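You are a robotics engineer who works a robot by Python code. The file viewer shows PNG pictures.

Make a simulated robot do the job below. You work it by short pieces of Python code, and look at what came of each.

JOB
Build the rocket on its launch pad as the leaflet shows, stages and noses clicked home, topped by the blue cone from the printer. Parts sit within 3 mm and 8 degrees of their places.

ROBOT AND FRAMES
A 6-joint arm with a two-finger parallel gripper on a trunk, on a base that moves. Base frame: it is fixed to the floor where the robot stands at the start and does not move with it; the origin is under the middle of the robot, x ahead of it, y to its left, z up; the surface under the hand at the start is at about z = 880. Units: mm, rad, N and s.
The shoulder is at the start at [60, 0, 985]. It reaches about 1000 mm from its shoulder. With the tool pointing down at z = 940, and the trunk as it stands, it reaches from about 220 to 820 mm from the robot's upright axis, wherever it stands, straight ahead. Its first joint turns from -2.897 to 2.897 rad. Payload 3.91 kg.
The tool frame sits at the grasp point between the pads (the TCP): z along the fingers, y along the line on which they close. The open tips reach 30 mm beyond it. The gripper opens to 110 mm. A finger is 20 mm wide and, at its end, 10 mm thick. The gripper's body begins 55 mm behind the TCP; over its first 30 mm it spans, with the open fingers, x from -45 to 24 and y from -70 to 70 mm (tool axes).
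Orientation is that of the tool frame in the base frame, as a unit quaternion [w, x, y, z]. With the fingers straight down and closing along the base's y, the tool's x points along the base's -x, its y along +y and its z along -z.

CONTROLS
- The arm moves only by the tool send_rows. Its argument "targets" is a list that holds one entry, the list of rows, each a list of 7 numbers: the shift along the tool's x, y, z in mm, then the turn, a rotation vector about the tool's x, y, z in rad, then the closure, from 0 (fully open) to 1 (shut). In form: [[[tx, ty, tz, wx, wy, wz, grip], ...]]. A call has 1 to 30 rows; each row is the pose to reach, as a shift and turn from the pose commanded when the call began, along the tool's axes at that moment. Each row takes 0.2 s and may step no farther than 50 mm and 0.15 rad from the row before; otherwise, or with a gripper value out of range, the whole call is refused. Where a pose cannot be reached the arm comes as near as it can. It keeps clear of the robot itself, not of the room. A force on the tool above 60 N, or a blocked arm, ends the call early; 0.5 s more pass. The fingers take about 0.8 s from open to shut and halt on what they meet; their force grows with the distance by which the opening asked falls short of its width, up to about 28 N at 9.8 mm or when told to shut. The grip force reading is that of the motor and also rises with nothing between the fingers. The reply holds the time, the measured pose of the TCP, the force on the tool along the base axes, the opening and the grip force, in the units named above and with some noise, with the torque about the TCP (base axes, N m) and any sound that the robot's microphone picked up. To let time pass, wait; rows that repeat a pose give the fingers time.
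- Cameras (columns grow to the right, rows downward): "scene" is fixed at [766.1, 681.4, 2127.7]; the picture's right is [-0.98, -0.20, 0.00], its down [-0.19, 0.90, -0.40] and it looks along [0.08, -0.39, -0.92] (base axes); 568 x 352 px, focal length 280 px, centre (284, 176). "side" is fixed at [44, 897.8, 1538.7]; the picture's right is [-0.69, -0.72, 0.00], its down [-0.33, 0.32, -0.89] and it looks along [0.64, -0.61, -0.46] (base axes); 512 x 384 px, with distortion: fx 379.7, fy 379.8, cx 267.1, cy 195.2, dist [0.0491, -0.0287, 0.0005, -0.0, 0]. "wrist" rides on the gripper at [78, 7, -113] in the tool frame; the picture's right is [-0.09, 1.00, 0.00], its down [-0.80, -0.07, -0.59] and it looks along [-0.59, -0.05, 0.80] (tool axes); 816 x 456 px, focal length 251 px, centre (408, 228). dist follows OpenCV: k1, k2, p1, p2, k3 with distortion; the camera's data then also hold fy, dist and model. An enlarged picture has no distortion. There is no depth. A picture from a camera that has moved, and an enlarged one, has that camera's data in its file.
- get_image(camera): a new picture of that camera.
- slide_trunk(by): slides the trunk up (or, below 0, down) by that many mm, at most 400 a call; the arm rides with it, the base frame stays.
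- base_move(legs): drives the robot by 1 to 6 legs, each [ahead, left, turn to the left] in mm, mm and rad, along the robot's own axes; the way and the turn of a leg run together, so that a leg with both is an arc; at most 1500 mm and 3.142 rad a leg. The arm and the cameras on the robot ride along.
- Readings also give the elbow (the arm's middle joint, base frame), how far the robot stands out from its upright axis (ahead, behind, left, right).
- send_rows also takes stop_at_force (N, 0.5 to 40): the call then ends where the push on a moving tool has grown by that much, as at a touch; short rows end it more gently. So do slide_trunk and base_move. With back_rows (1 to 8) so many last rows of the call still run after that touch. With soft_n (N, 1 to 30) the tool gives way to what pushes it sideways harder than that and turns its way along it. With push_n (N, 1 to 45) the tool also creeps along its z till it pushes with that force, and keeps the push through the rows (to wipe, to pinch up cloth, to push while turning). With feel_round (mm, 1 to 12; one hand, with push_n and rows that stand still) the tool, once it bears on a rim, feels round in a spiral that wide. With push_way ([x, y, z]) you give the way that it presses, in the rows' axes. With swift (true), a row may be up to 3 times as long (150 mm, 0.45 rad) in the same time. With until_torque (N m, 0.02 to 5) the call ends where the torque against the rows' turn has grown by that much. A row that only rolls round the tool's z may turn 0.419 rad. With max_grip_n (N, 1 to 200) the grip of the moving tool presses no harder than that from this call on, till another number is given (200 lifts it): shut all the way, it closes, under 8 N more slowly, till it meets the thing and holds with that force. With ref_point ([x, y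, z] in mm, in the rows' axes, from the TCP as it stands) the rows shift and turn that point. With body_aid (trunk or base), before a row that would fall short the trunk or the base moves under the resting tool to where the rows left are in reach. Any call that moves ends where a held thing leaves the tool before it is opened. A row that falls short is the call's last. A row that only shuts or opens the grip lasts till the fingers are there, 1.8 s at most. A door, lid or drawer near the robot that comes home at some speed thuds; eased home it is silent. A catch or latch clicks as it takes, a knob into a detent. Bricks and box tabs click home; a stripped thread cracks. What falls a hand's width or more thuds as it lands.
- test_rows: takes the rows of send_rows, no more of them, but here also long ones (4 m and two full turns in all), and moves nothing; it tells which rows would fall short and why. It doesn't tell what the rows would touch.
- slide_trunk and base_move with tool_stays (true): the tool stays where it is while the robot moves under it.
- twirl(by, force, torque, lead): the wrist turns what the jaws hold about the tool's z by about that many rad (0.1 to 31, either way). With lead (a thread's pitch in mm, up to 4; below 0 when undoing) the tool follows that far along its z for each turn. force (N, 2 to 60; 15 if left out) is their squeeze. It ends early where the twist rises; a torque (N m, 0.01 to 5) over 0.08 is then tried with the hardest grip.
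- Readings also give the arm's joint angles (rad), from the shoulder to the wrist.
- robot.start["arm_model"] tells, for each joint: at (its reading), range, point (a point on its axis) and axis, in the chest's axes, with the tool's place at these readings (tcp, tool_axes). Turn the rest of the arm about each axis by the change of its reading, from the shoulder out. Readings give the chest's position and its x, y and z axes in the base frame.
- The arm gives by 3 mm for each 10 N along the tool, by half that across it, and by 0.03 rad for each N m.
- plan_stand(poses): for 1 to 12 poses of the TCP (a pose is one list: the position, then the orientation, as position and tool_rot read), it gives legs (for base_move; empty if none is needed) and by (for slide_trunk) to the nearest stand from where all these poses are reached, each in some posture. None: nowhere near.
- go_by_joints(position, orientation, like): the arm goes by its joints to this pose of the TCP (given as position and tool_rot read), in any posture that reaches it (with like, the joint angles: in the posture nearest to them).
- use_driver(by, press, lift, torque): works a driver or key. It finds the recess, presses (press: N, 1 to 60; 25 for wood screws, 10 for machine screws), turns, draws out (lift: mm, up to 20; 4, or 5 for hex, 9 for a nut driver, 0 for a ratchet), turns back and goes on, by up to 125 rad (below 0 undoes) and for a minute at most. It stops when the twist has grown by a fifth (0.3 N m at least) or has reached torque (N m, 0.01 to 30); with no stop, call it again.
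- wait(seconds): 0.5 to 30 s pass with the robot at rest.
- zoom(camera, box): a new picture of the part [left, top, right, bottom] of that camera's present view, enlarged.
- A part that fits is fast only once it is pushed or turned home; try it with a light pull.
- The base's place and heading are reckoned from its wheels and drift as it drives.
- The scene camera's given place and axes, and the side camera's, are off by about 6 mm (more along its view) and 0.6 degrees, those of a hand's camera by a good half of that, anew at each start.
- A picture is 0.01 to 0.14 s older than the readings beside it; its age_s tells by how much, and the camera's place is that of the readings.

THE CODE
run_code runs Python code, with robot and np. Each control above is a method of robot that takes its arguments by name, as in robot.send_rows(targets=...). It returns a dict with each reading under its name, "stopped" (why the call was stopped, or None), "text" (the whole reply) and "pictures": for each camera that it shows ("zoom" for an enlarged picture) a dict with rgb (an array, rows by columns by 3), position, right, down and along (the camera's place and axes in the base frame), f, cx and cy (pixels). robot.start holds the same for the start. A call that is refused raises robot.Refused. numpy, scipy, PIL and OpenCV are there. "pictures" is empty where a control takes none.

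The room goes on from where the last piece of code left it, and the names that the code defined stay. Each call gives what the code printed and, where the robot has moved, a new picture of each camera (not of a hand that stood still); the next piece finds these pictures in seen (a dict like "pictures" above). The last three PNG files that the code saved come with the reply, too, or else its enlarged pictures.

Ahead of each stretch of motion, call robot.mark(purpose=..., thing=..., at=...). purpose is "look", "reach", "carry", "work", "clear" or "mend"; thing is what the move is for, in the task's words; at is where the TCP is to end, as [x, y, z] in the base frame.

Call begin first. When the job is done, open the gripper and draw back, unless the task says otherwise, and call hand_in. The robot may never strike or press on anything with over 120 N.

Request:
begin()

```text
The code runs in /workdir/runs/start0.
t: 0.0
position: [393.1, -192.9, 1268.8]
tool_rot: [0.001, 0.0, 1.0, 0.0]
force: [-0.3, -0.7, -0.6]
torque: [0.02, -0.02, 0.0]
finger_gap: 109.7
grasp_force: 0.1
joint angles: [0.353, 0.162, 0.0, 1.114, 0.0, 1.866, -0.353]
elbow: [81.6, -6.6, 1416.4]
trunk travel left (down, up): [-400.0, 140.0]
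robot x, y, heading: [-3.4, -0.3, -0.004]
stands out: [465.0, 280.0, 280.0, 280.0]
chest position: [0.3, -0.7, 984.8]
chest axes: [[1.0, 0.0, -0.0003], [0.0, 1.0, 0.0004], [0.0003, -0.0004, 1.0]]
at 0 s; pictures: scene, wrist, side
```

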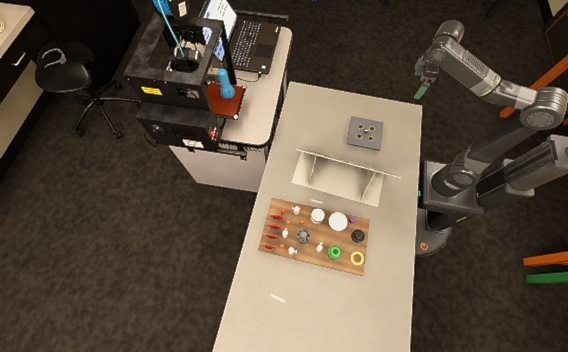

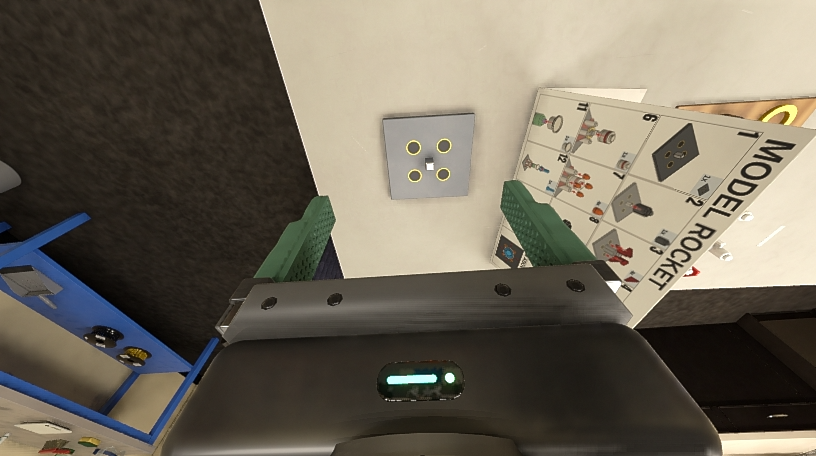

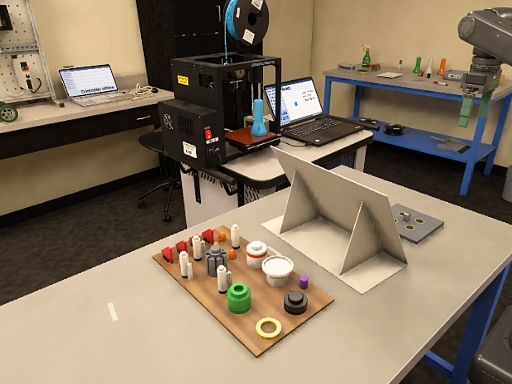

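```python
print(robot.start.keys())
print(robot.start['arm_model'])
for k,v in robot.start['pictures'].items(): print(k,{a:b for a,b in v.items() if a!='rgb'})
from PIL import Image
def sv(p,n): Image.fromarray(np.asarray(p['rgb'])).save(n)
r=robot.zoom(camera='wrist',box=[480,70,816,340]); print(r['text']); print({a:b for a,b in r['pictures']['zoom'].items() if a!='rgb'}); sv(r['pictures']['zoom'],'a.png')
r=robot.zoom(camera='side',box=[140,205,345,365]); sv(r['pictures']['zoom'],'b.png')
r=robot.zoom(camera='scene',box=[250,185,380,285]); sv(r['pictures']['zoom'],'c.png')
```

```text
dict_keys(['stopped', 'text', 't', 'position', 'tool_rot', 'force', 'torque', 'finger_gap', 'grasp_force', 'joint angles', 'elbow', 'trunk travel left (down, up)', 'robot x, y, heading', 'stands out', 'chest position', 'chest axes', 'pictures', 'arm_model'])
{'at': [0.35325, 0.16266, 0.0, 1.11317, 0.0, 1.86576, -0.35343], 'range': [[-2.86234, 2.86234], [-1.46608, 2.05949], [0.0, 0.0], [0.03491, 2.6529], [-2.86234, 2.86234], [-2.00713, 2.00713], [-3.00197, 3.00197]], 'point': [[59.7, 0.3, -179.9], [59.7, 0.4, 0.1], [79.2, -6.8, 127.4], [78.6, -6.5, 432.6], [195.6, -49.6, 418.3], [392.8, -191.7, 489.5], [392.9, -191.7, 419.5]], 'axis': [[0.0003, -0.0004, -1.0], [0.346, 0.9382, -0.0003], [0.0, 0.0, 0.0], [0.346, 0.9382, -0.0003], [0.8976, -0.3309, 0.2911], [0.346, 0.9382, -0.0003], [0.0003, -0.0004, -1.0]], 'slides': [False, False, False, False, False, False, False], 'tcp': [392.9, -191.8, 284.5], 'tool_axes': [[-1.0, 0.0, -0.0003], [0.0, 1.0, -0.0004], [0.0003, -0.0004, -1.0]]}
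scene {'position': array([ 766.1,  681.4, 2127.7]), 'right': array([-0.9793, -0.2026,  0.    ]), 'down': array([-0.1857,  0.8973, -0.4004]), 'along': array([ 0.0811, -0.3921, -0.9163]), 'f': 280.3, 'cx': 284.0, 'cy': 176.0, 'age_s': 0.062}
wrist {'position': array([ 315. , -185.6, 1380.5]), 'right': array([0.0884, 0.9961, 0.0011]), 'down': array([ 0.8015, -0.0718,  0.5936]), 'along': array([ 0.5913, -0.0516, -0.8048]), 'f': 250.9, 'cx': 408.0, 'cy': 228.0, 'age_s': 0.038}
side {'position': array([  44. ,  897.8, 1538.7]), 'right': array([-0.6916, -0.7222,  0.    ]), 'down': array([-0.3328,  0.3187, -0.8875]), 'along': array([ 0.641 , -0.6138, -0.4608]), 'f': 379.7, 'cx': 267.1, 'cy': 195.2, 'fy': 379.8, 'dist': array([ 0.0491, -0.0287,  0.0005, -0.    ,  0.    ]), 'model': 'radial', 'age_s': 0.09}
1.69 times; it has an f, cx and cy of its own
{'position': array([ 315. , -185.6, 1380.5]), 'right': array([0.0884, 0.9961, 0.0011]), 'down': array([ 0.8015, -0.0718,  0.5936]), 'along': array([ 0.5913, -0.0516, -0.8048]), 'f': 423.8, 'cx': 126.9, 'cy': 266.8, 'age_s': 0.038}
at 0 s; pictures: a.png, b.png, c.png
```

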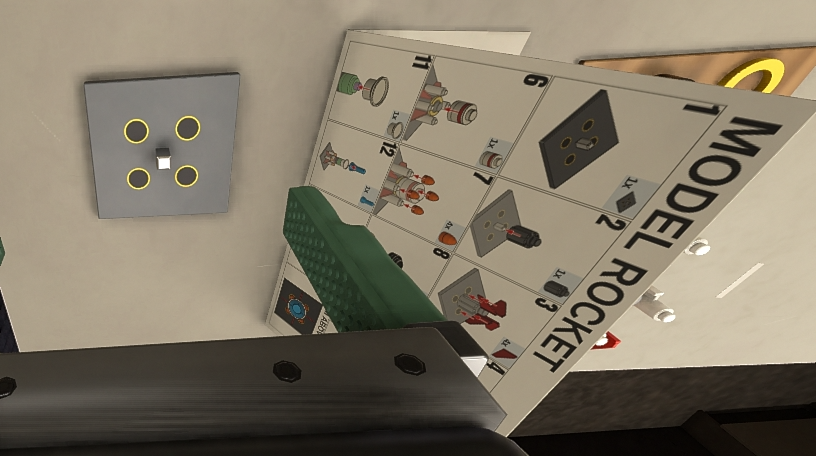

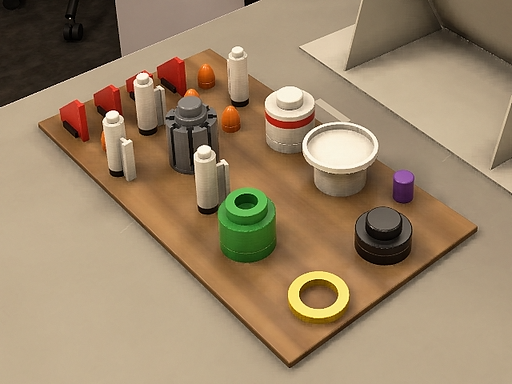

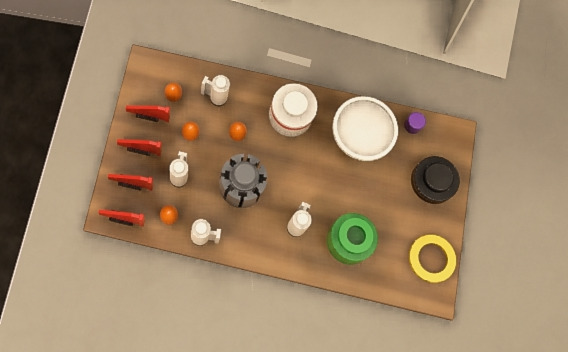

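```python
import cv2
def Z(cam,box,n=None,scale=1):
    r=robot.zoom(camera=cam,box=[int(b) for b in box]); p=r['pictures']['zoom']
    if n:
        im=Image.fromarray(np.asarray(p['rgb']))
        if scale!=1: im=im.resize((int(im.width*scale),int(im.height*scale)),Image.LANCZOS)
        im.save(n)
    return p
Z('side',[195,75,315,165],'a.png',2)
Z('scene',[180,50,290,150],'b.png',2)
Z('wrist',[560,110,750,215],'c.png',1.5)
```

```text
at 0 s; pictures: a.png, b.png, c.png
```

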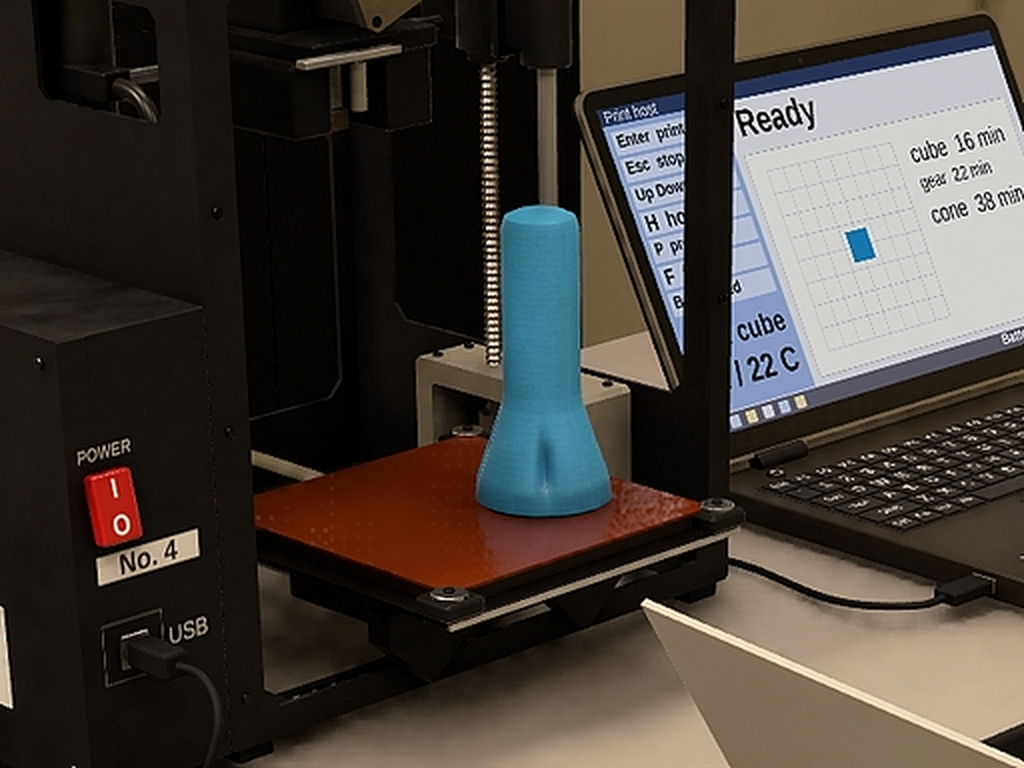

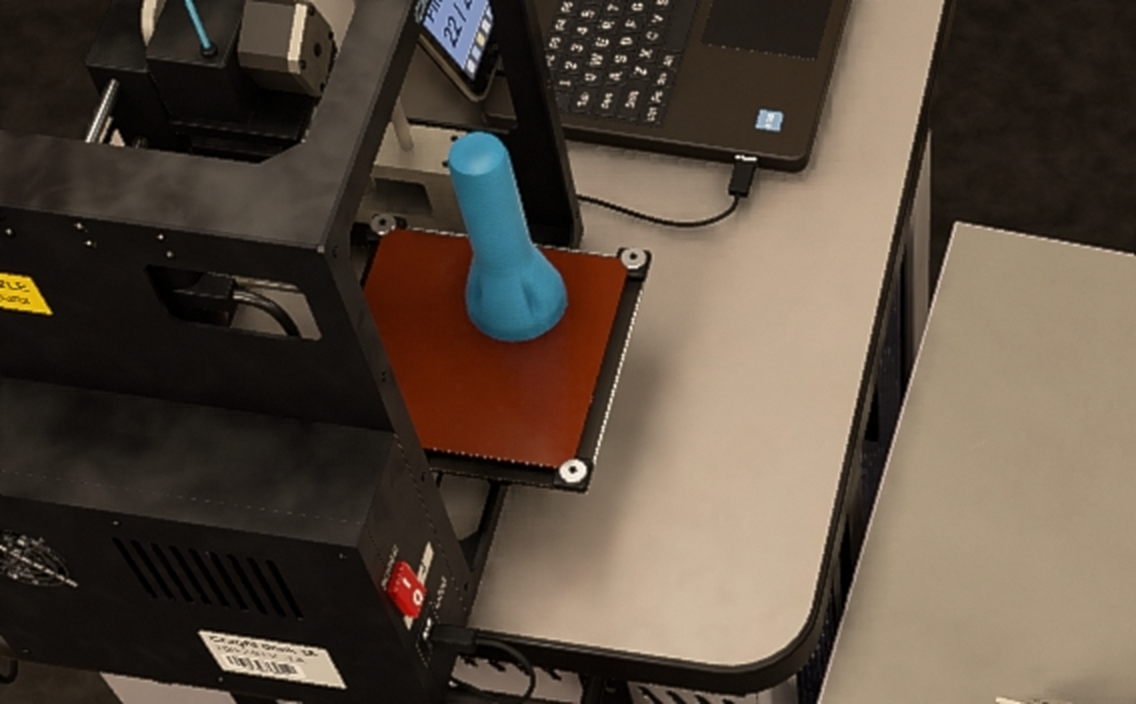

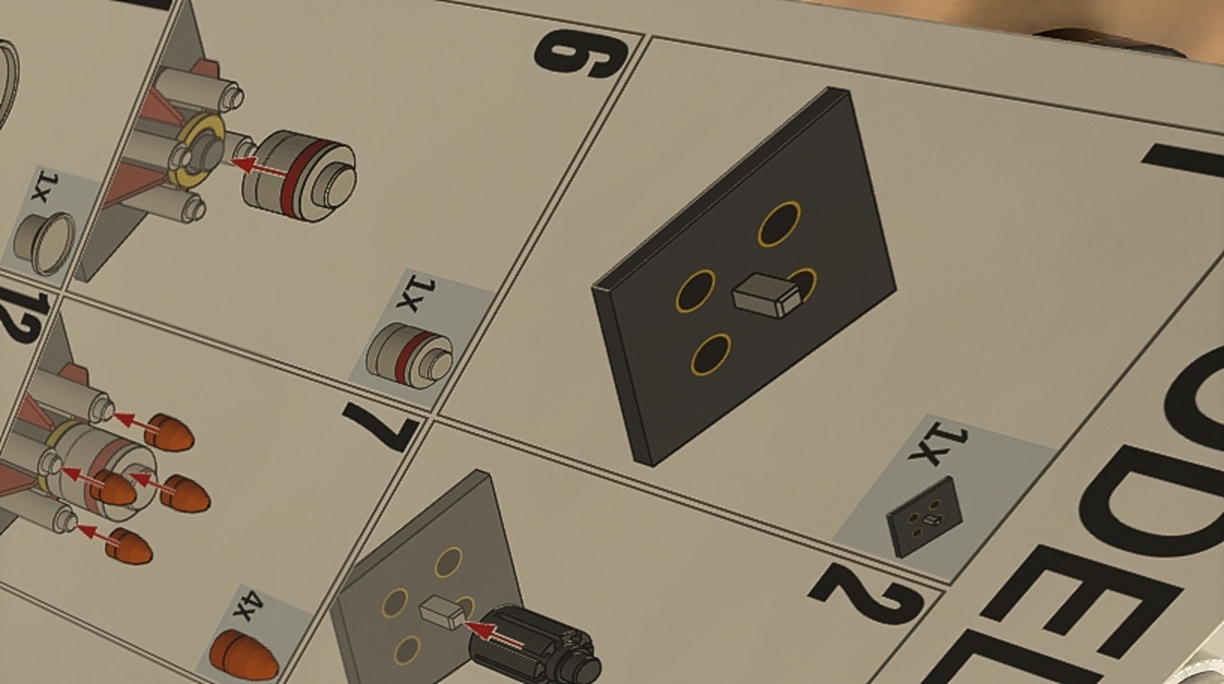

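```python
from scipy.spatial.transform import Rotation as R
S0=robot.start['pictures']
def ray(p,u,v):
    f=p['f']; fy=p.get('fy',f)
    x=(u-p['cx'])/f; y=(v-p['cy'])/fy
    if 'dist' in p:
        K=np.array([[f,0,p['cx']],[0,fy,p['cy']],[0,0,1]])
        x,y=cv2.undistortPoints(np.array([[[u,v]]],float),K,np.array(p['dist']))[0,0]
    d=np.array(p['along'])+x*np.array(p['right'])+y*np.array(p['down'])
    return np.array(p['position'],float),d/np.linalg.norm(d)
def onz(p,u,v,z):
    o,d=ray(p,u,v); return o+d*(z-o[2])/d[2]
def proj(p,X):
    X=np.atleast_2d(X)-np.array(p['position'])
    z=X@np.array(p['along']); x=X@np.array(p['right'])/z; y=X@np.array(p['down'])/z
    if 'dist' in p:
        k=p['dist']; r2=x*x+y*y; s=1+k[0]*r2+k[1]*r2*r2; x=x*s;y=y*s
    return np.stack([p['cx']+p['f']*x,p['cy']+p.get('fy',p['f'])*y],1)
def tri(*obs):
    A=np.zeros((3,3));b=np.zeros(3);rs=[]
    for p,u,v in obs:
        o,d=ray(p,u,v);M=np.eye(3)-np.outer(d,d);A+=M;b+=M@o;rs.append((o,M))
    X=np.linalg.solve(A,b); return X,[round(float(np.linalg.norm(M@(X-o))),1) for o,M in rs]
np.set_printoptions(precision=1,suppress=True)
sc,wr,sd=S0['scene'],S0['wrist'],S0['side']
print('pad post',tri((sc,366,130),(wr,430,166),(sd,406,212)))
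for uv in [(383,118),(474,113),(469,196),(390,199)]: print(onz(wr,*uv,890))
print('leaflet top corners',tri((sc,400,177),(sd,388,194)),tri((sc,296,150),(sd,270,146)))
print('leaflet bottom',onz(wr,539,88,880),onz(wr,491,262,880))
print('tray',[onz(sc,*uv,885) for uv in [(272,198),(371,207),(363,274),(258,251)]])
print('cone top',tri((sc,222.5,71),(sd,258,100)))
print('cone base',tri((sc,227.5,92),(sd,259,133)))
print('table',[onz(sc,*uv,880) for uv in [(290,82),(422,104),(410,350),(213,350)]])
```

```text
pad post (array([ 511.2, -164.5,  921.5]), [7.4, 5.4, 5.0])
[ 421.4 -240.6  890. ]
[427.6 -74.7 890. ]
[599.5 -74.3 890. ]
[ 591.5 -250.   890. ]
leaflet top corners (array([ 413.1,  168.9, 1139.6]), [4.1, 4.1]) (array([ 828.9,  135.6, 1138.6]), [1.3, 1.3])
leaflet bottom [398.9  38.6 880. ] [819.1  -0.2 880. ]
tray [array([908.3, 271. , 885. ]), array([451.2, 221.2, 885. ]), array([460.4, 522. , 885. ]), array([914.5, 519.6, 885. ])]
cone top (array([1229.5, -184.9, 1156.4]), [0.4, 0.4])
cone base (array([1234.8, -191.2, 1009.3]), [1.5, 1.5])
table [array([ 961.4, -431.2,  880. ]), array([ 224.1, -426.5,  880. ]), array([258. , 760.5, 880. ]), array([995.2, 913. , 880. ])]
at 0 s; pictures: none, as the robot has not moved
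```

```python
Z('scene',[390,60,568,290],'a.png',2.5)
Z('side',[370,150,512,384],'b.png',2.5)
Z('wrist',[370,100,490,210],'c.png',2)
r=robot.start; print(r['position'],r['tool_rot'])
```

```text
[393.1, -192.9, 1268.8] [0.001, 0.0, 1.0, 0.0]
at 0 s; pictures: a.png, b.png, c.png
```

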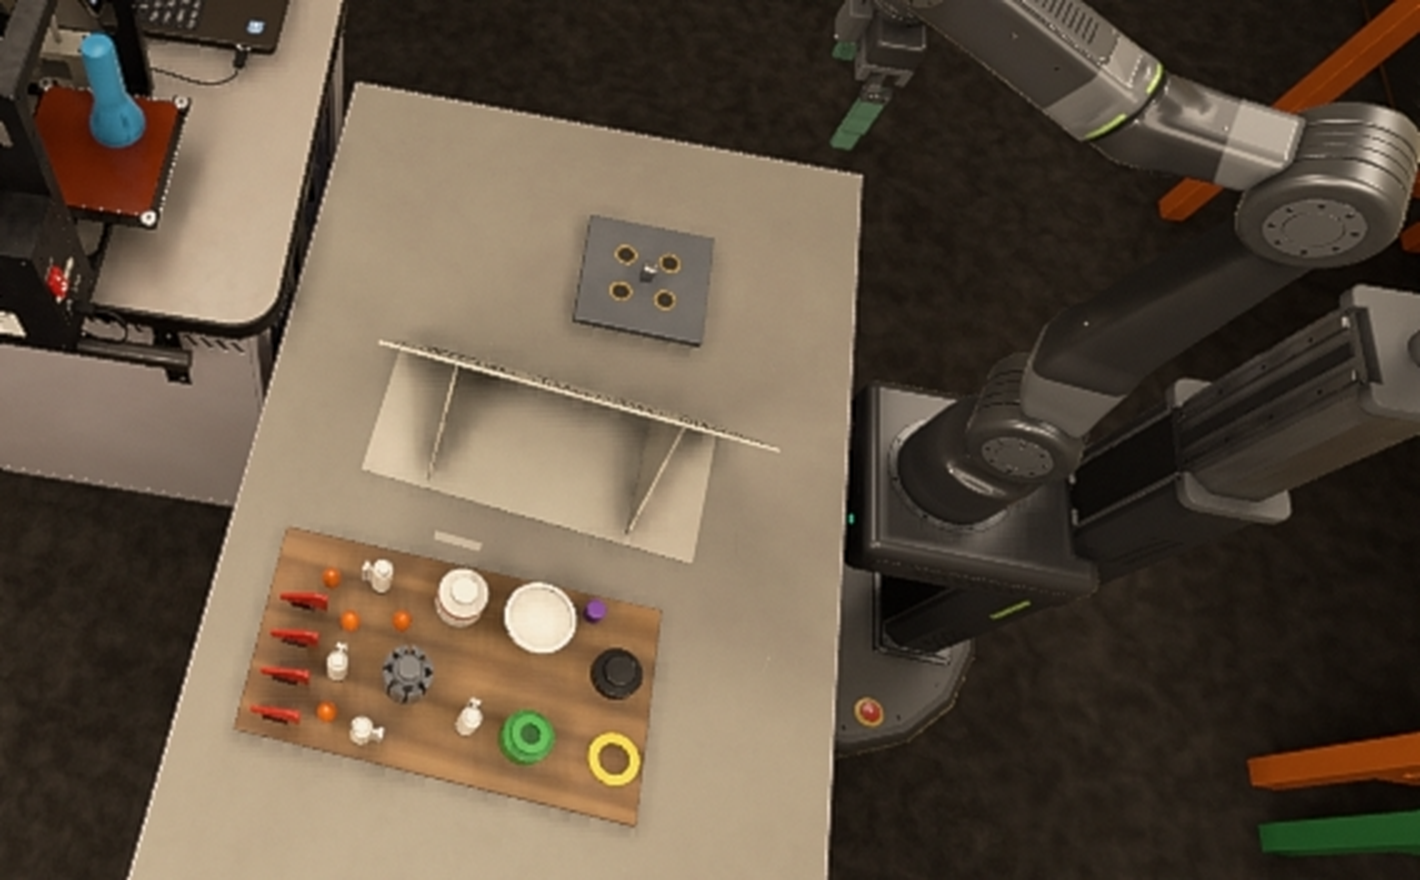

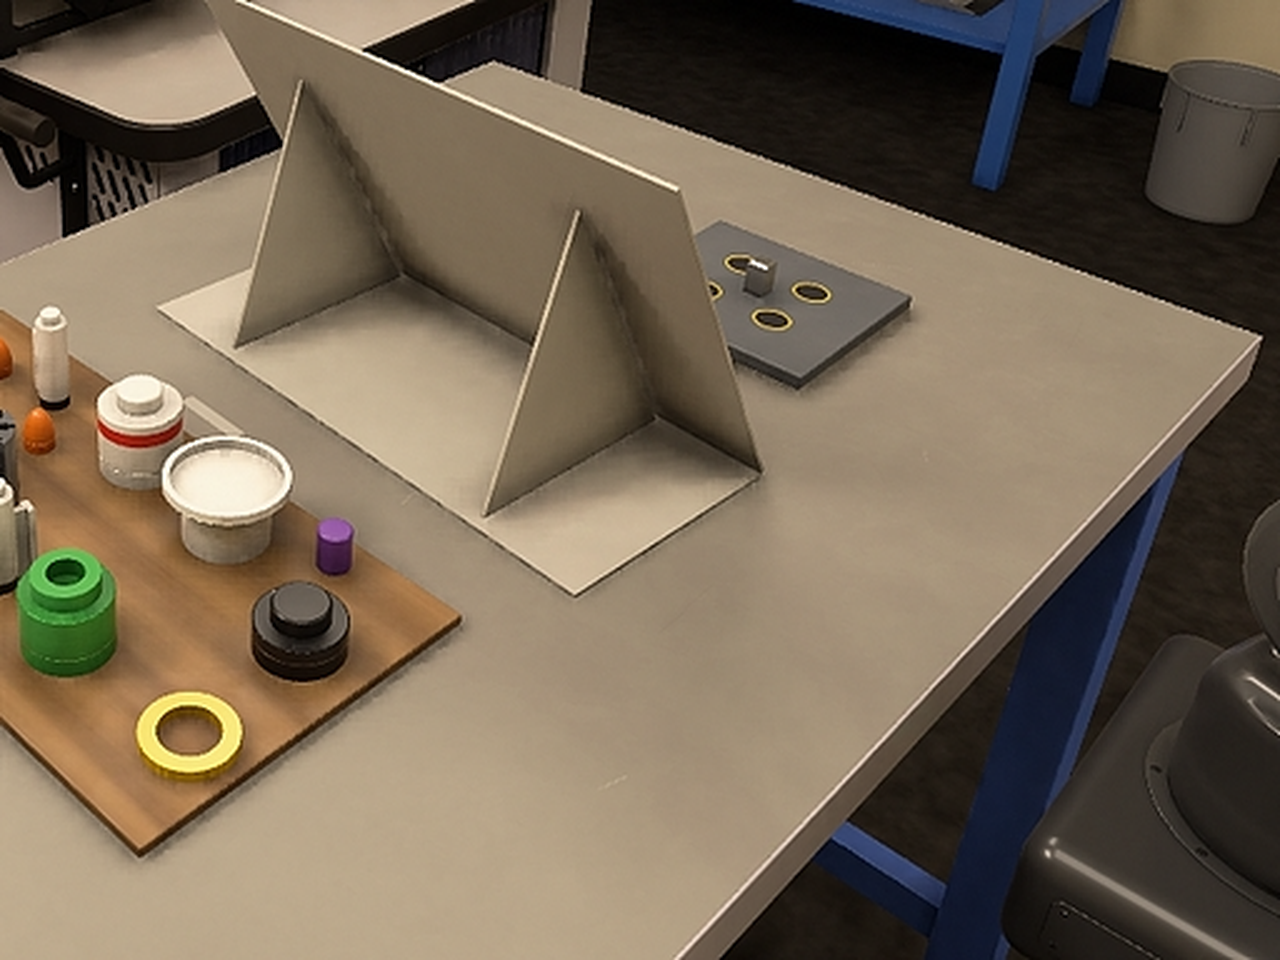

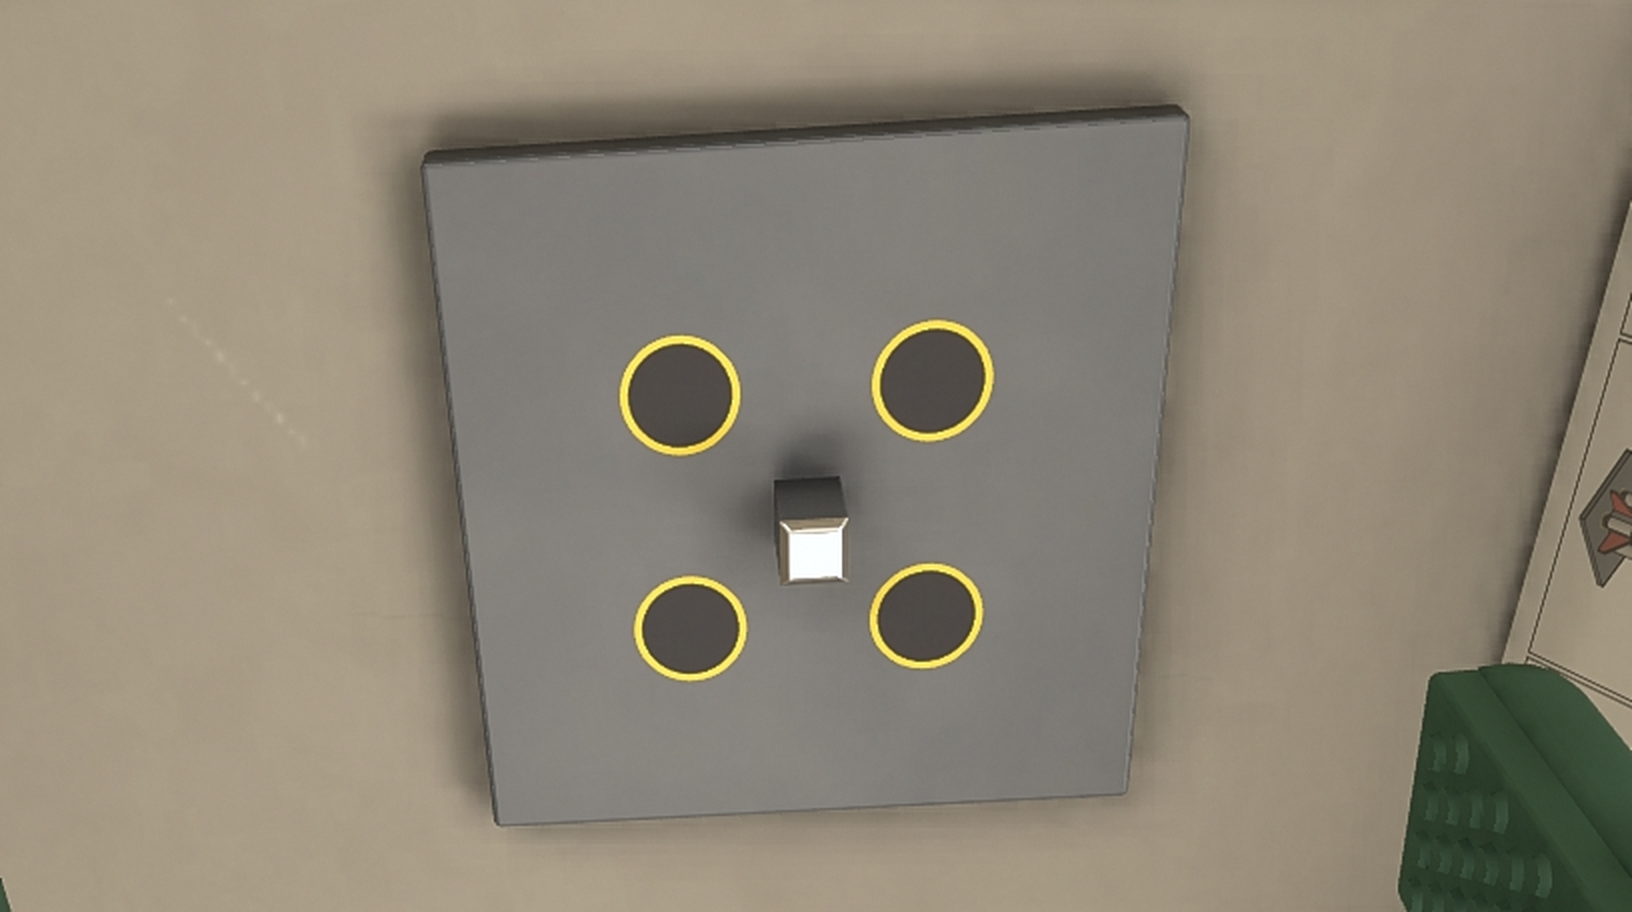

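```python
from scipy.spatial.transform import Slerp
from scipy.interpolate import PchipInterpolator, CubicSpline
from scipy.optimize import least_squares
def q2R(q): return R.from_quat([q[1],q[2],q[3],q[0]])
def R2q(r):
    q=r.as_quat(); return [float(q[3]),float(q[0]),float(q[1]),float(q[2])]
RD=R.from_matrix(np.diag([-1.,1,-1]))
def down(yaw_deg): return R.from_euler('z',yaw_deg,degrees=True)*RD
class St: pass
st=St(); st.last=robot.start; st.p=np.array(robot.start['position'],float); st.R=RD; st.g=0.0; st.log=[]
def meas(r=None):
    r=r or st.last; return np.array(r['position'],float),q2R(r['tool_rot'])
def brief(r):
    p,Rm=meas(r); e=(Rm*RD.inv()).as_euler('xyz',degrees=True)
    extra=[l for l in r['text'].split('\n') if not any(l.startswith(k) for k in ['t:','position','tool_rot','force','torque','finger_gap','grasp_force','joint angles','elbow','trunk travel','robot x','stands out','chest'])]
    print('t',r['t'],'p',p,'rpy',np.round(e,2).tolist(),'F',r['force'],'T',r['torque'],'gap',r['finger_gap'],'gf',r['grasp_force'],'| stop:',r['stopped'],extra)
def relrow(p,Rr,g,p0=None,R0=None):
    p0=st.p if p0 is None else p0; R0=st.R if R0 is None else R0
    return [*map(float,R0.inv().apply(np.array(p)-p0)),*map(float,(R0.inv()*Rr).as_rotvec()),float(np.clip(g,0,1))]
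def send(poses,quiet=False,**kw):
    rows=[relrow(*x) for x in poses]
    r=robot.send_rows(targets=[rows],**kw); st.last=r; st.log.append(r)
    st.g=poses[-1][2]
    if r['stopped'] or any(k in kw for k in ['push_n','soft_n','body_aid']):
        st.p,st.R=meas(r)
    else: st.p,st.R=np.array(poses[-1][0],float),poses[-1][1]
    if not quiet: brief(r)
    return r
def gap2g(w): return float(np.clip(1-w/110.,0,1))
# wrist camera nominal mount from the start data
_p,_R=meas(robot.start)
CAM_R=RD.inv().as_matrix()@np.stack([wr['right'],wr['down'],wr['along']],1)
CAM_P=np.array([78,7,-113.])
def camat(p,Rr):
    M=Rr.as_matrix()@CAM_R
    return dict(position=np.array(p)+Rr.apply(CAM_P),right=M[:,0],down=M[:,1],along=M[:,2],f=250.9,cx=408,cy=228)
# arm model
AM=robot.start['arm_model']
def fk(q):
    Rr=R.identity(); t=np.zeros(3); pts=[]
    for i in range(7):
        a=np.array(AM['axis'][i]); c=np.array(AM['point'][i]); pts.append(Rr.apply(c)+t)
        if np.linalg.norm(a)<.5: continue
        Ri=R.from_rotvec(a/np.linalg.norm(a)*(q[i]-AM['at'][i]))
        t=Rr.apply(c-Ri.apply(c))+t; Rr=Rr*Ri
    return Rr.apply(AM['tcp'])+t, Rr*R.from_matrix(np.array(AM['tool_axes']).T), np.array(pts)
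idx=[0,1,3,4,5,6]
def ik(p,Rr,q0=None,chest=None,head=0.):
    q0=np.array(st.last['joint angles'] if q0 is None else q0,float)
    chest=np.array(st.last['chest position'] if chest is None else chest,float)
    H=R.from_euler('z',head)
    pl=H.inv().apply(np.array(p)-chest); Rl=H.inv()*Rr
    lo=np.array([AM['range'][i][0] for i in idx]);hi=np.array([AM['range'][i][1] for i in idx])
    def f(x):
        q=q0.copy();q[idx]=x;a,b,_=fk(q); return np.r_[a-pl,300*(b*Rl.inv()).as_rotvec()]
    s=least_squares(f,np.clip(q0[idx],lo+1e-4,hi-1e-4),bounds=(lo,hi))
    q=q0.copy();q[idx]=s.x; return q,float(np.linalg.norm(s.fun))
LEAF=np.array([[413,169,1139],[829,136,1139],[819,0,882],[399,38,882]],float)
from PIL import ImageDraw
ims=[]
for p,Rr in [([600,-170,1230],R.from_euler('x',25,degrees=True)*down(80)),([600,-200,1280],R.from_euler('x',25,degrees=True)*down(0)),([620,-200,1300],R.from_euler('x',20,degrees=True)*down(45)),([580,-170,1300],R.from_euler('y',-22,degrees=True)*down(0))]:
    c=camat(p,Rr); im=Image.fromarray(np.asarray(wr['rgb'])).copy(); d=ImageDraw.Draw(im)
    d.polygon([tuple(x) for x in proj(c,LEAF)],outline='red'); d.polygon([tuple(x) for x in proj(c,[[421,-240,890],[427,-74,890],[599,-74,890],[591,-250,890]])],outline='blue')
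    ims.append(np.array(im)); q,e=ik(p,Rr); print(np.round(q,2).tolist(),e)
Image.fromarray(np.vstack([np.hstack(ims[:2]),np.hstack(ims[2:])])).save('a.png')
```

```text
[0.34, 0.65, 0.0, 0.56, 0.46, 2.01, -1.55] 12.092545484443702
[0.39, 0.62, 0.0, 0.51, 0.46, 2.01, -0.16] 45.56761022206624
[0.34, 0.65, 0.0, 0.43, 0.38, 2.01, -0.93] 55.48712333487184
[0.23, 0.39, 0.0, 0.78, 0.09, 1.59, -0.21] 1.0160507604509178e-13
at 0 s; pictures: a.png
```

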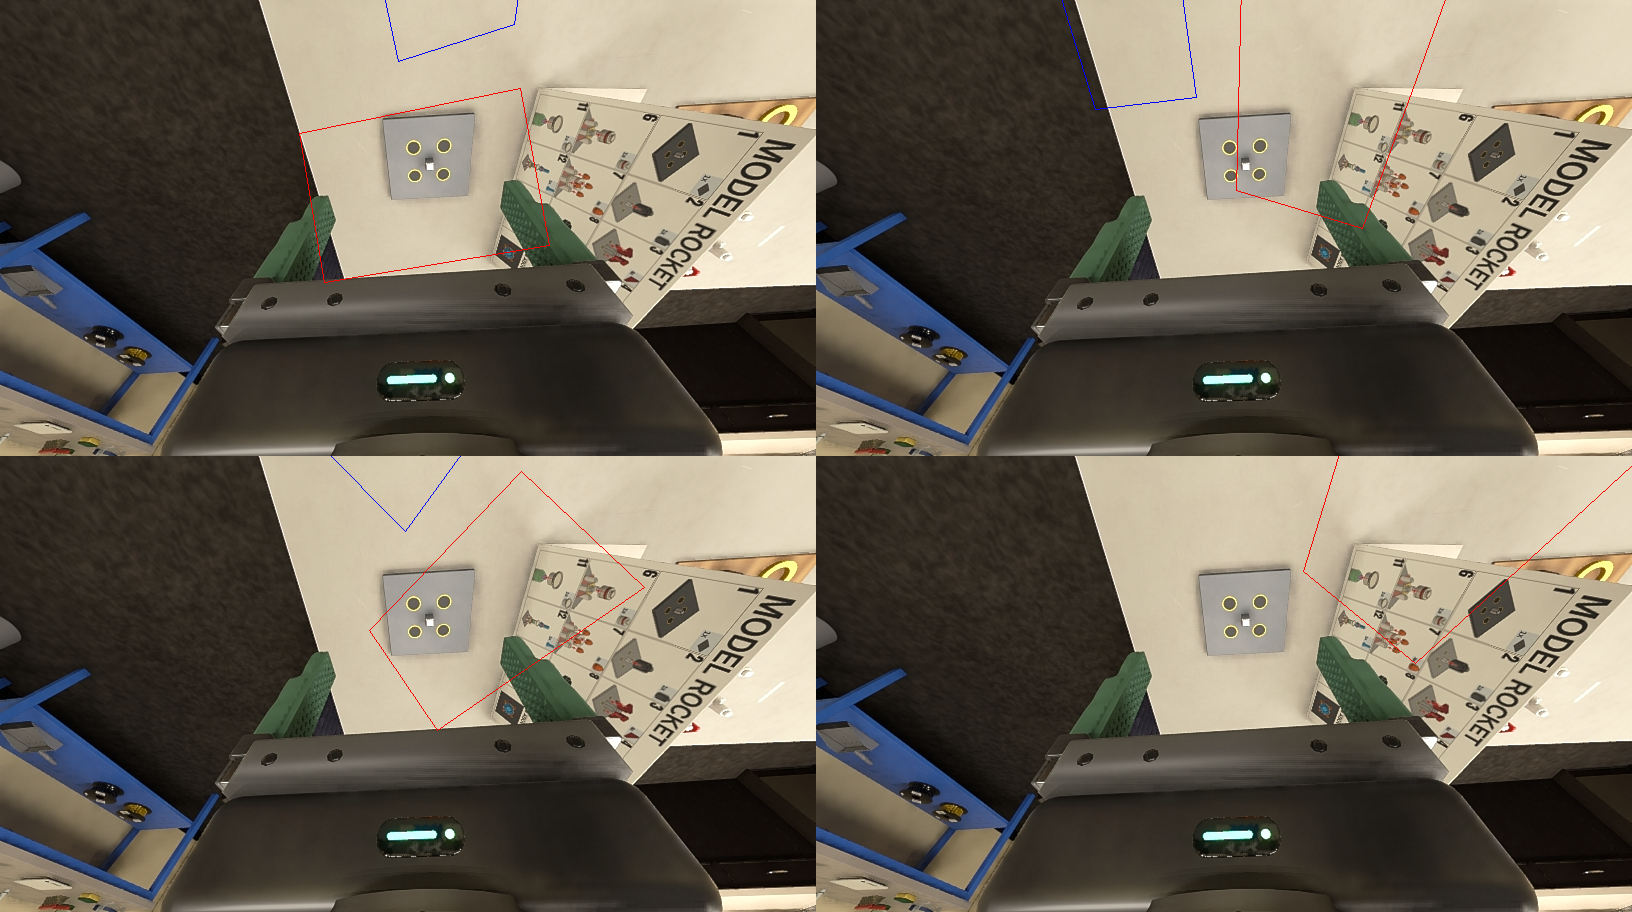

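```python
pa=Z('scene',[390,60,568,290]); pb=Z('side',[370,150,512,384])
print('platform',[onz(pa,u/2.5,v/2.5,805) for u,v in [(872,385),(862,548),(1090,570)]])
print('platform side',onz(pb,1050/2.5,840/2.5,805),onz(pb,1175/2.5,635/2.5,805))
print('edge',onz(pa,862/2.5,175/2.5,880),onz(pa,830/2.5,860/2.5,880),onz(pb,1259/2.5,339/2.5,880),onz(pb,680/2.5,955/2.5,880))
Z('wrist',[515,95,635,200],'a.png',1.5)
Z('wrist',[580,175,690,280],'b.png',1.5)
ims=[]
for p,Rr in [([520,-150,1400],down(0)),([500,-200,1380],R.from_euler('y',-5,degrees=True)*down(10)),([520,-130,1340],down(15)),([520,-150,1300],down(0))]:
    c=camat(p,Rr); im=Image.fromarray(np.asarray(wr['rgb'])).copy(); d=ImageDraw.Draw(im)
    d.polygon([tuple(x) for x in proj(c,LEAF)],outline='red'); d.polygon([tuple(x) for x in proj(c,[[421,-240,890],[427,-74,890],[599,-74,890],[591,-250,890]])],outline='blue')
    ims.append(np.array(im)); q,e=ik(p,Rr,chest=[0,0,1115]); print(np.round(q,2).tolist(),e)
Image.fromarray(np.vstack([np.hstack(ims[:2]),np.hstack(ims[2:])])).save('c.png')
```

```text
platform [array([ 173.9, -121.6,  805. ]), array([185.2, 121. , 805. ]), array([-100.9,   91.9,  805. ])]
platform side [152.6 119.7 805. ] [ 158.2 -107.8  805. ]
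edge [ 223.4 -414.6  880. ] [248.8 521.2 880. ] [ 208.7 -398.7  880. ] [236.2 392.  880. ]
[0.18, 0.41, 0.0, 0.82, 0.0, 1.92, -0.18] 2.411217166664853e-13
[0.3, 0.36, 0.0, 0.94, 0.03, 1.76, -0.47] 2.4370989150986e-13
[0.14, 0.37, 0.0, 1.03, 0.0, 1.74, -0.4] 5.67782457734994e-12
[0.18, 0.39, 0.0, 1.12, 0.0, 1.64, -0.18] 6.484801194252781e-12
at 0 s; pictures: a.png, b.png, c.png
```

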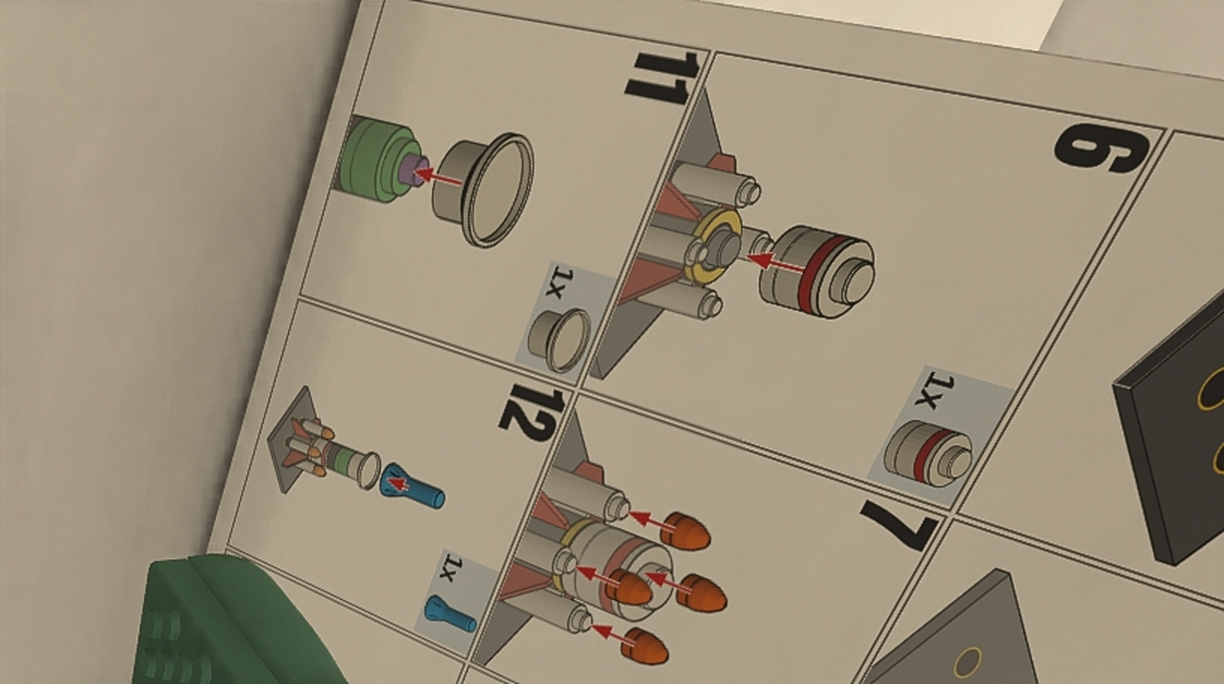

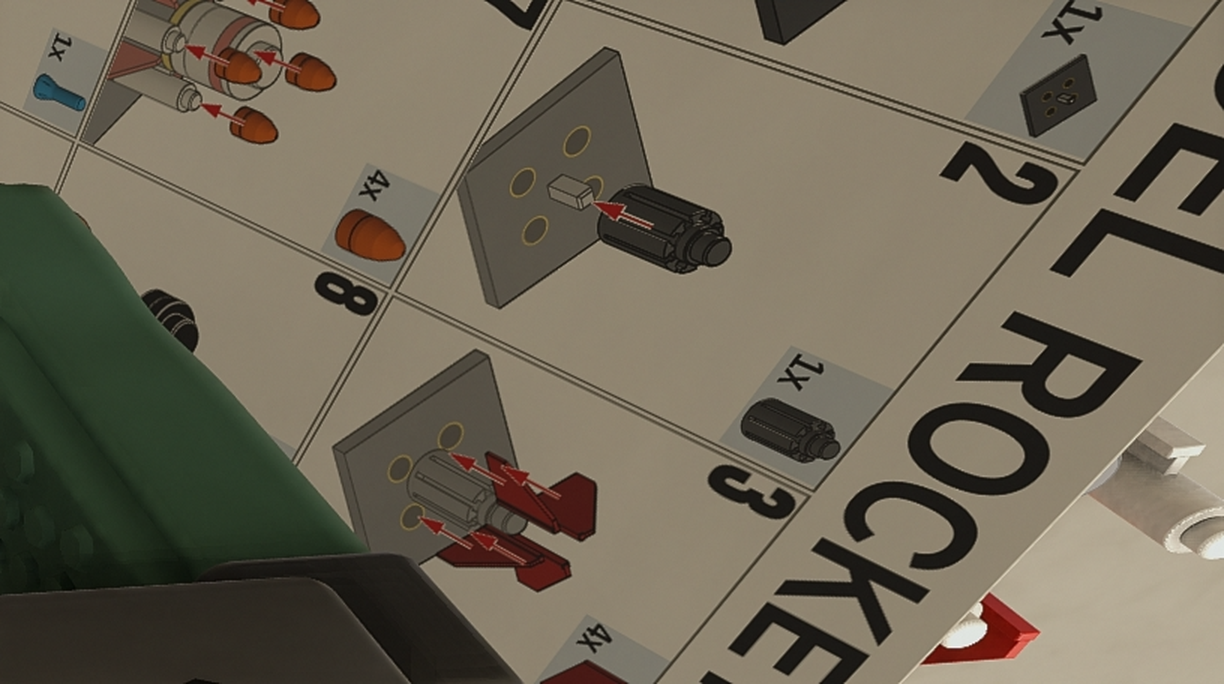

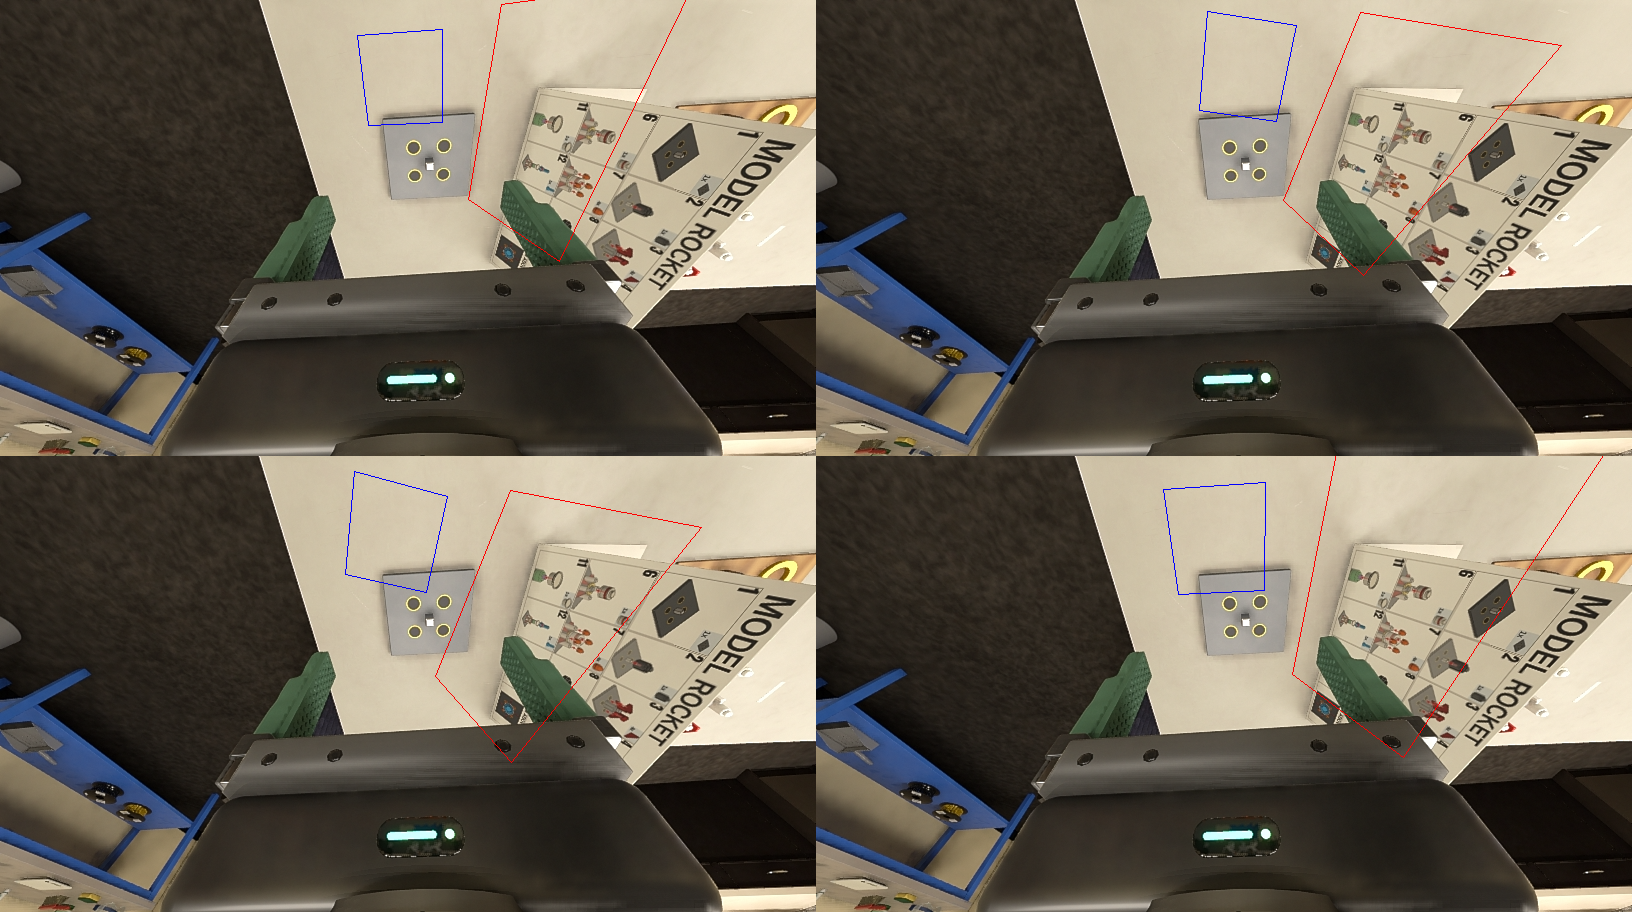

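```python
def plan(wps,vmax=44.,wmax=0.135,blend=60.,p0=None,R0=None,g0=None,nmin=2,ramp=2.0):
    """wps: (p,R,g); corners are rounded. returns poses"""
    P=[np.array(st.p if p0 is None else p0,float)]+[np.array(w[0],float) for w in wps]
    Rs=[st.R if R0 is None else R0]+[w[1] for w in wps]; G=[st.g if g0 is None else g0]+[w[2] for w in wps]
    # dense polyline in (p, rotation) by cost
    dp=[];dq=[];dg=[]
    for i in range(len(P)-1):
        rv=(Rs[i+1]*Rs[i].inv()).as_rotvec()
        L=max(np.linalg.norm(P[i+1]-P[i]),np.linalg.norm(rv)*vmax/wmax,1e-3); n=max(int(L),2)
        for s in np.arange(n)/n:
            dp.append(P[i]+s*(P[i+1]-P[i])); dq.append((R.from_rotvec(rv*s)*Rs[i]).as_quat()); dg.append(G[i]+s*(G[i+1]-G[i]))
    dp.append(P[-1]);dq.append(Rs[-1].as_quat());dg.append(G[-1])
    dp=np.array(dp);dq=np.array(dq);dg=np.array(dg)
    for i in range(1,len(dq)):
        if dq[i]@dq[i-1]<0: dq[i]*=-1
    N=len(dp); sp=dp.copy(); sq=dq.copy()
    for i in range(N):
        h=int(min(blend/2,i,N-1-i))
        if h>0: sp[i]=dp[i-h:i+h+1].mean(0); sq[i]=dq[i-h:i+h+1].mean(0)
    RR=R.from_quat(sq)
    c=np.r_[0,np.cumsum(np.maximum(np.linalg.norm(np.diff(sp,axis=0),axis=1)/vmax,(RR[1:]*RR[:-1].inv()).magnitude()/wmax)+1e-9)]
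    n=nmin
    while True:
        k=np.arange(n)+.5; v=np.minimum(1,np.minimum(k/ramp,(n-k)/ramp))
        if v.sum()>=c[-1]: break
        n+=1
    s=np.cumsum(v)/v.sum()*c[-1]
    out=[]
    for x in s:
        u=np.interp(x,c,np.arange(N)); i=min(int(u),N-2); f=u-i
        out.append((sp[i]*(1-f)+sp[i+1]*f,R.from_quat(sq[i]*(1-f)+sq[i+1]*f),dg[i]*(1-f)+dg[i+1]*f))
    out[-1]=(P[-1],Rs[-1],G[-1])
    return out
def run(poses,**kw):
    r=None
    while poses:
        n=len(poses) if len(poses)<=30 else (30 if len(poses)>36 else len(poses)//2)
        r=send(poses[:n],quiet=len(poses)>n,**kw); poses=poses[n:]
        if r['stopped']:
            if poses: brief(r)
            break
    return r
def test(poses):
    r=robot.test_rows(targets=[[relrow(*x) for x in poses[:30]]]); print(r['text']); return r
def mark(purpose,thing,at): robot.mark(purpose=purpose,thing=thing,at=[round(float(a),1) for a in at])
Rl=R.from_euler('x',8,degrees=True)*R.from_euler('y',-8,degrees=True)*down(0)
tgt=np.array([600,-130,1260.])
c=camat(tgt,Rl); print(proj(c,LEAF),proj(c,[[511,-164,890]]))
ps=plan([(tgt,Rl,0)]); print(len(ps)); test(ps)
mark('look','leaflet',tgt); r=run(ps)
```

```text
[[1011.1 -399.5]
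 [ 574.6  247.9]
 [ 447.6  171.2]
 [ 490.1 -166.5]] [[335.6  -5.1]]
7
every row is in reach
t 2.5 p [ 601.1 -126.5 1263.2] rpy [8.0, -7.98, -1.02] F [-1.0, 0.0, 1.0] T [0.01, -0.01, 0.0] gap 109.7 gf 0.0 | stop: None ["joints allow a turn about the tool's z of: [2.967, -2.793]"]
at 2 s; pictures: scene, wrist, side
```

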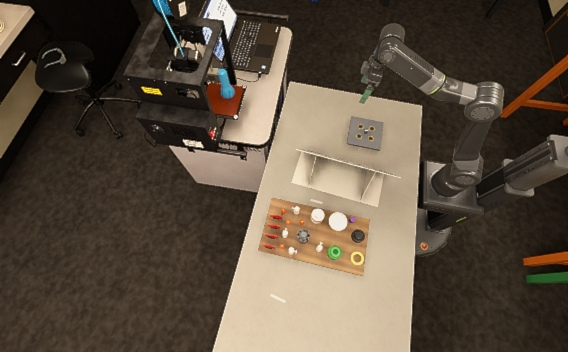

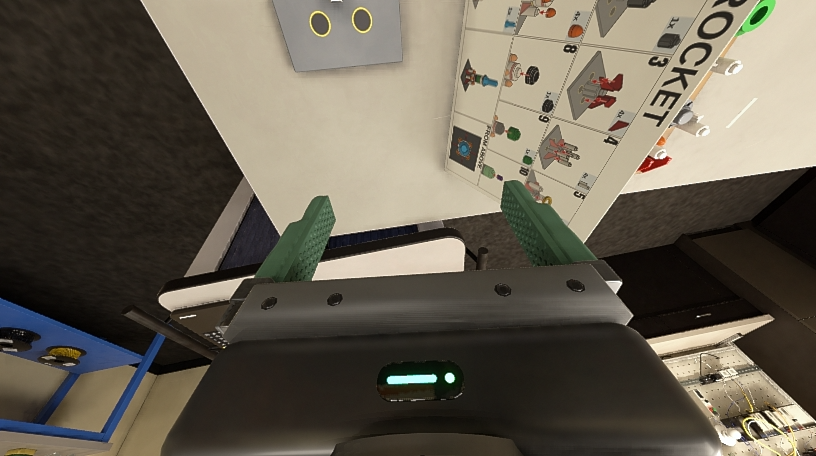

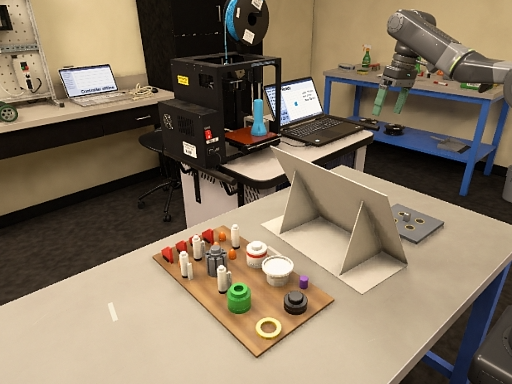

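```python
print(st.last['text'])
W1=seen['wrist']
def mosaic(cam,O,ex,ey,w,h,res,tiles):
    """rectify plane O+x*ex+y*ey from zoom tiles"""
    xs,ys=np.meshgrid(np.arange(int(w*res))/res,np.arange(int(h*res))/res)
    X=O+xs.reshape(-1,1)*ex+ys.reshape(-1,1)*ey
    out=np.zeros(xs.shape+(3,),np.uint8)
    for p in tiles:
        uv=proj(p,X).reshape(xs.shape+(2,)).astype(np.float32)-0.5
        im=np.asarray(p['rgb']); m=(uv[...,0]>1)&(uv[...,1]>1)&(uv[...,0]<im.shape[1]-2)&(uv[...,1]<im.shape[0]-2)
        o=cv2.remap(im,uv[...,0],uv[...,1],cv2.INTER_CUBIC); out[m]=o[m]
    return out
tiles=[Z('wrist',[x,y,x+136,y+76]) for x in (430,550) for y in (0,60,120,180)]
ex=(LEAF[1]-LEAF[0]);ex/=np.linalg.norm(ex); ey=(LEAF[3]-LEAF[0]); ey-=ex*(ey@ex); ey/=np.linalg.norm(ey)
m=mosaic('wrist',LEAF[0]+ex*140-ey*5,ex,ey,300,310,4.5,tiles)
m=np.clip(m.astype(float)*1.3,0,255).astype(np.uint8)
Image.fromarray(m).save('a.png')
```

```text
t: 2.5
position: [601.1, -126.5, 1263.2]
tool_rot: [0.07, 0.004, 0.995, 0.069]
force: [-1.0, 0.0, 1.0]
torque: [0.01, -0.01, 0.0]
finger_gap: 109.7
grasp_force: 0.0
joint angles: [0.173, 0.532, 0.0, 0.639, 0.164, 1.852, -0.108]
elbow: [232.7, -31.4, 1379.6]
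joints allow a turn about the tool's z of: [2.967, -2.793]
trunk travel left (down, up): [-400.0, 140.0]
robot x, y, heading: [-3.4, -0.3, -0.004]
stands out: [638.0, 280.0, 280.0, 280.0]
chest position: [1.9, -0.1, 985.5]
chest axes: [[1.0, 0.0, -0.0011], [0.0, 1.0, 0.0003], [0.0011, -0.0003, 1.0]]
at 2 s; pictures: a.png
```

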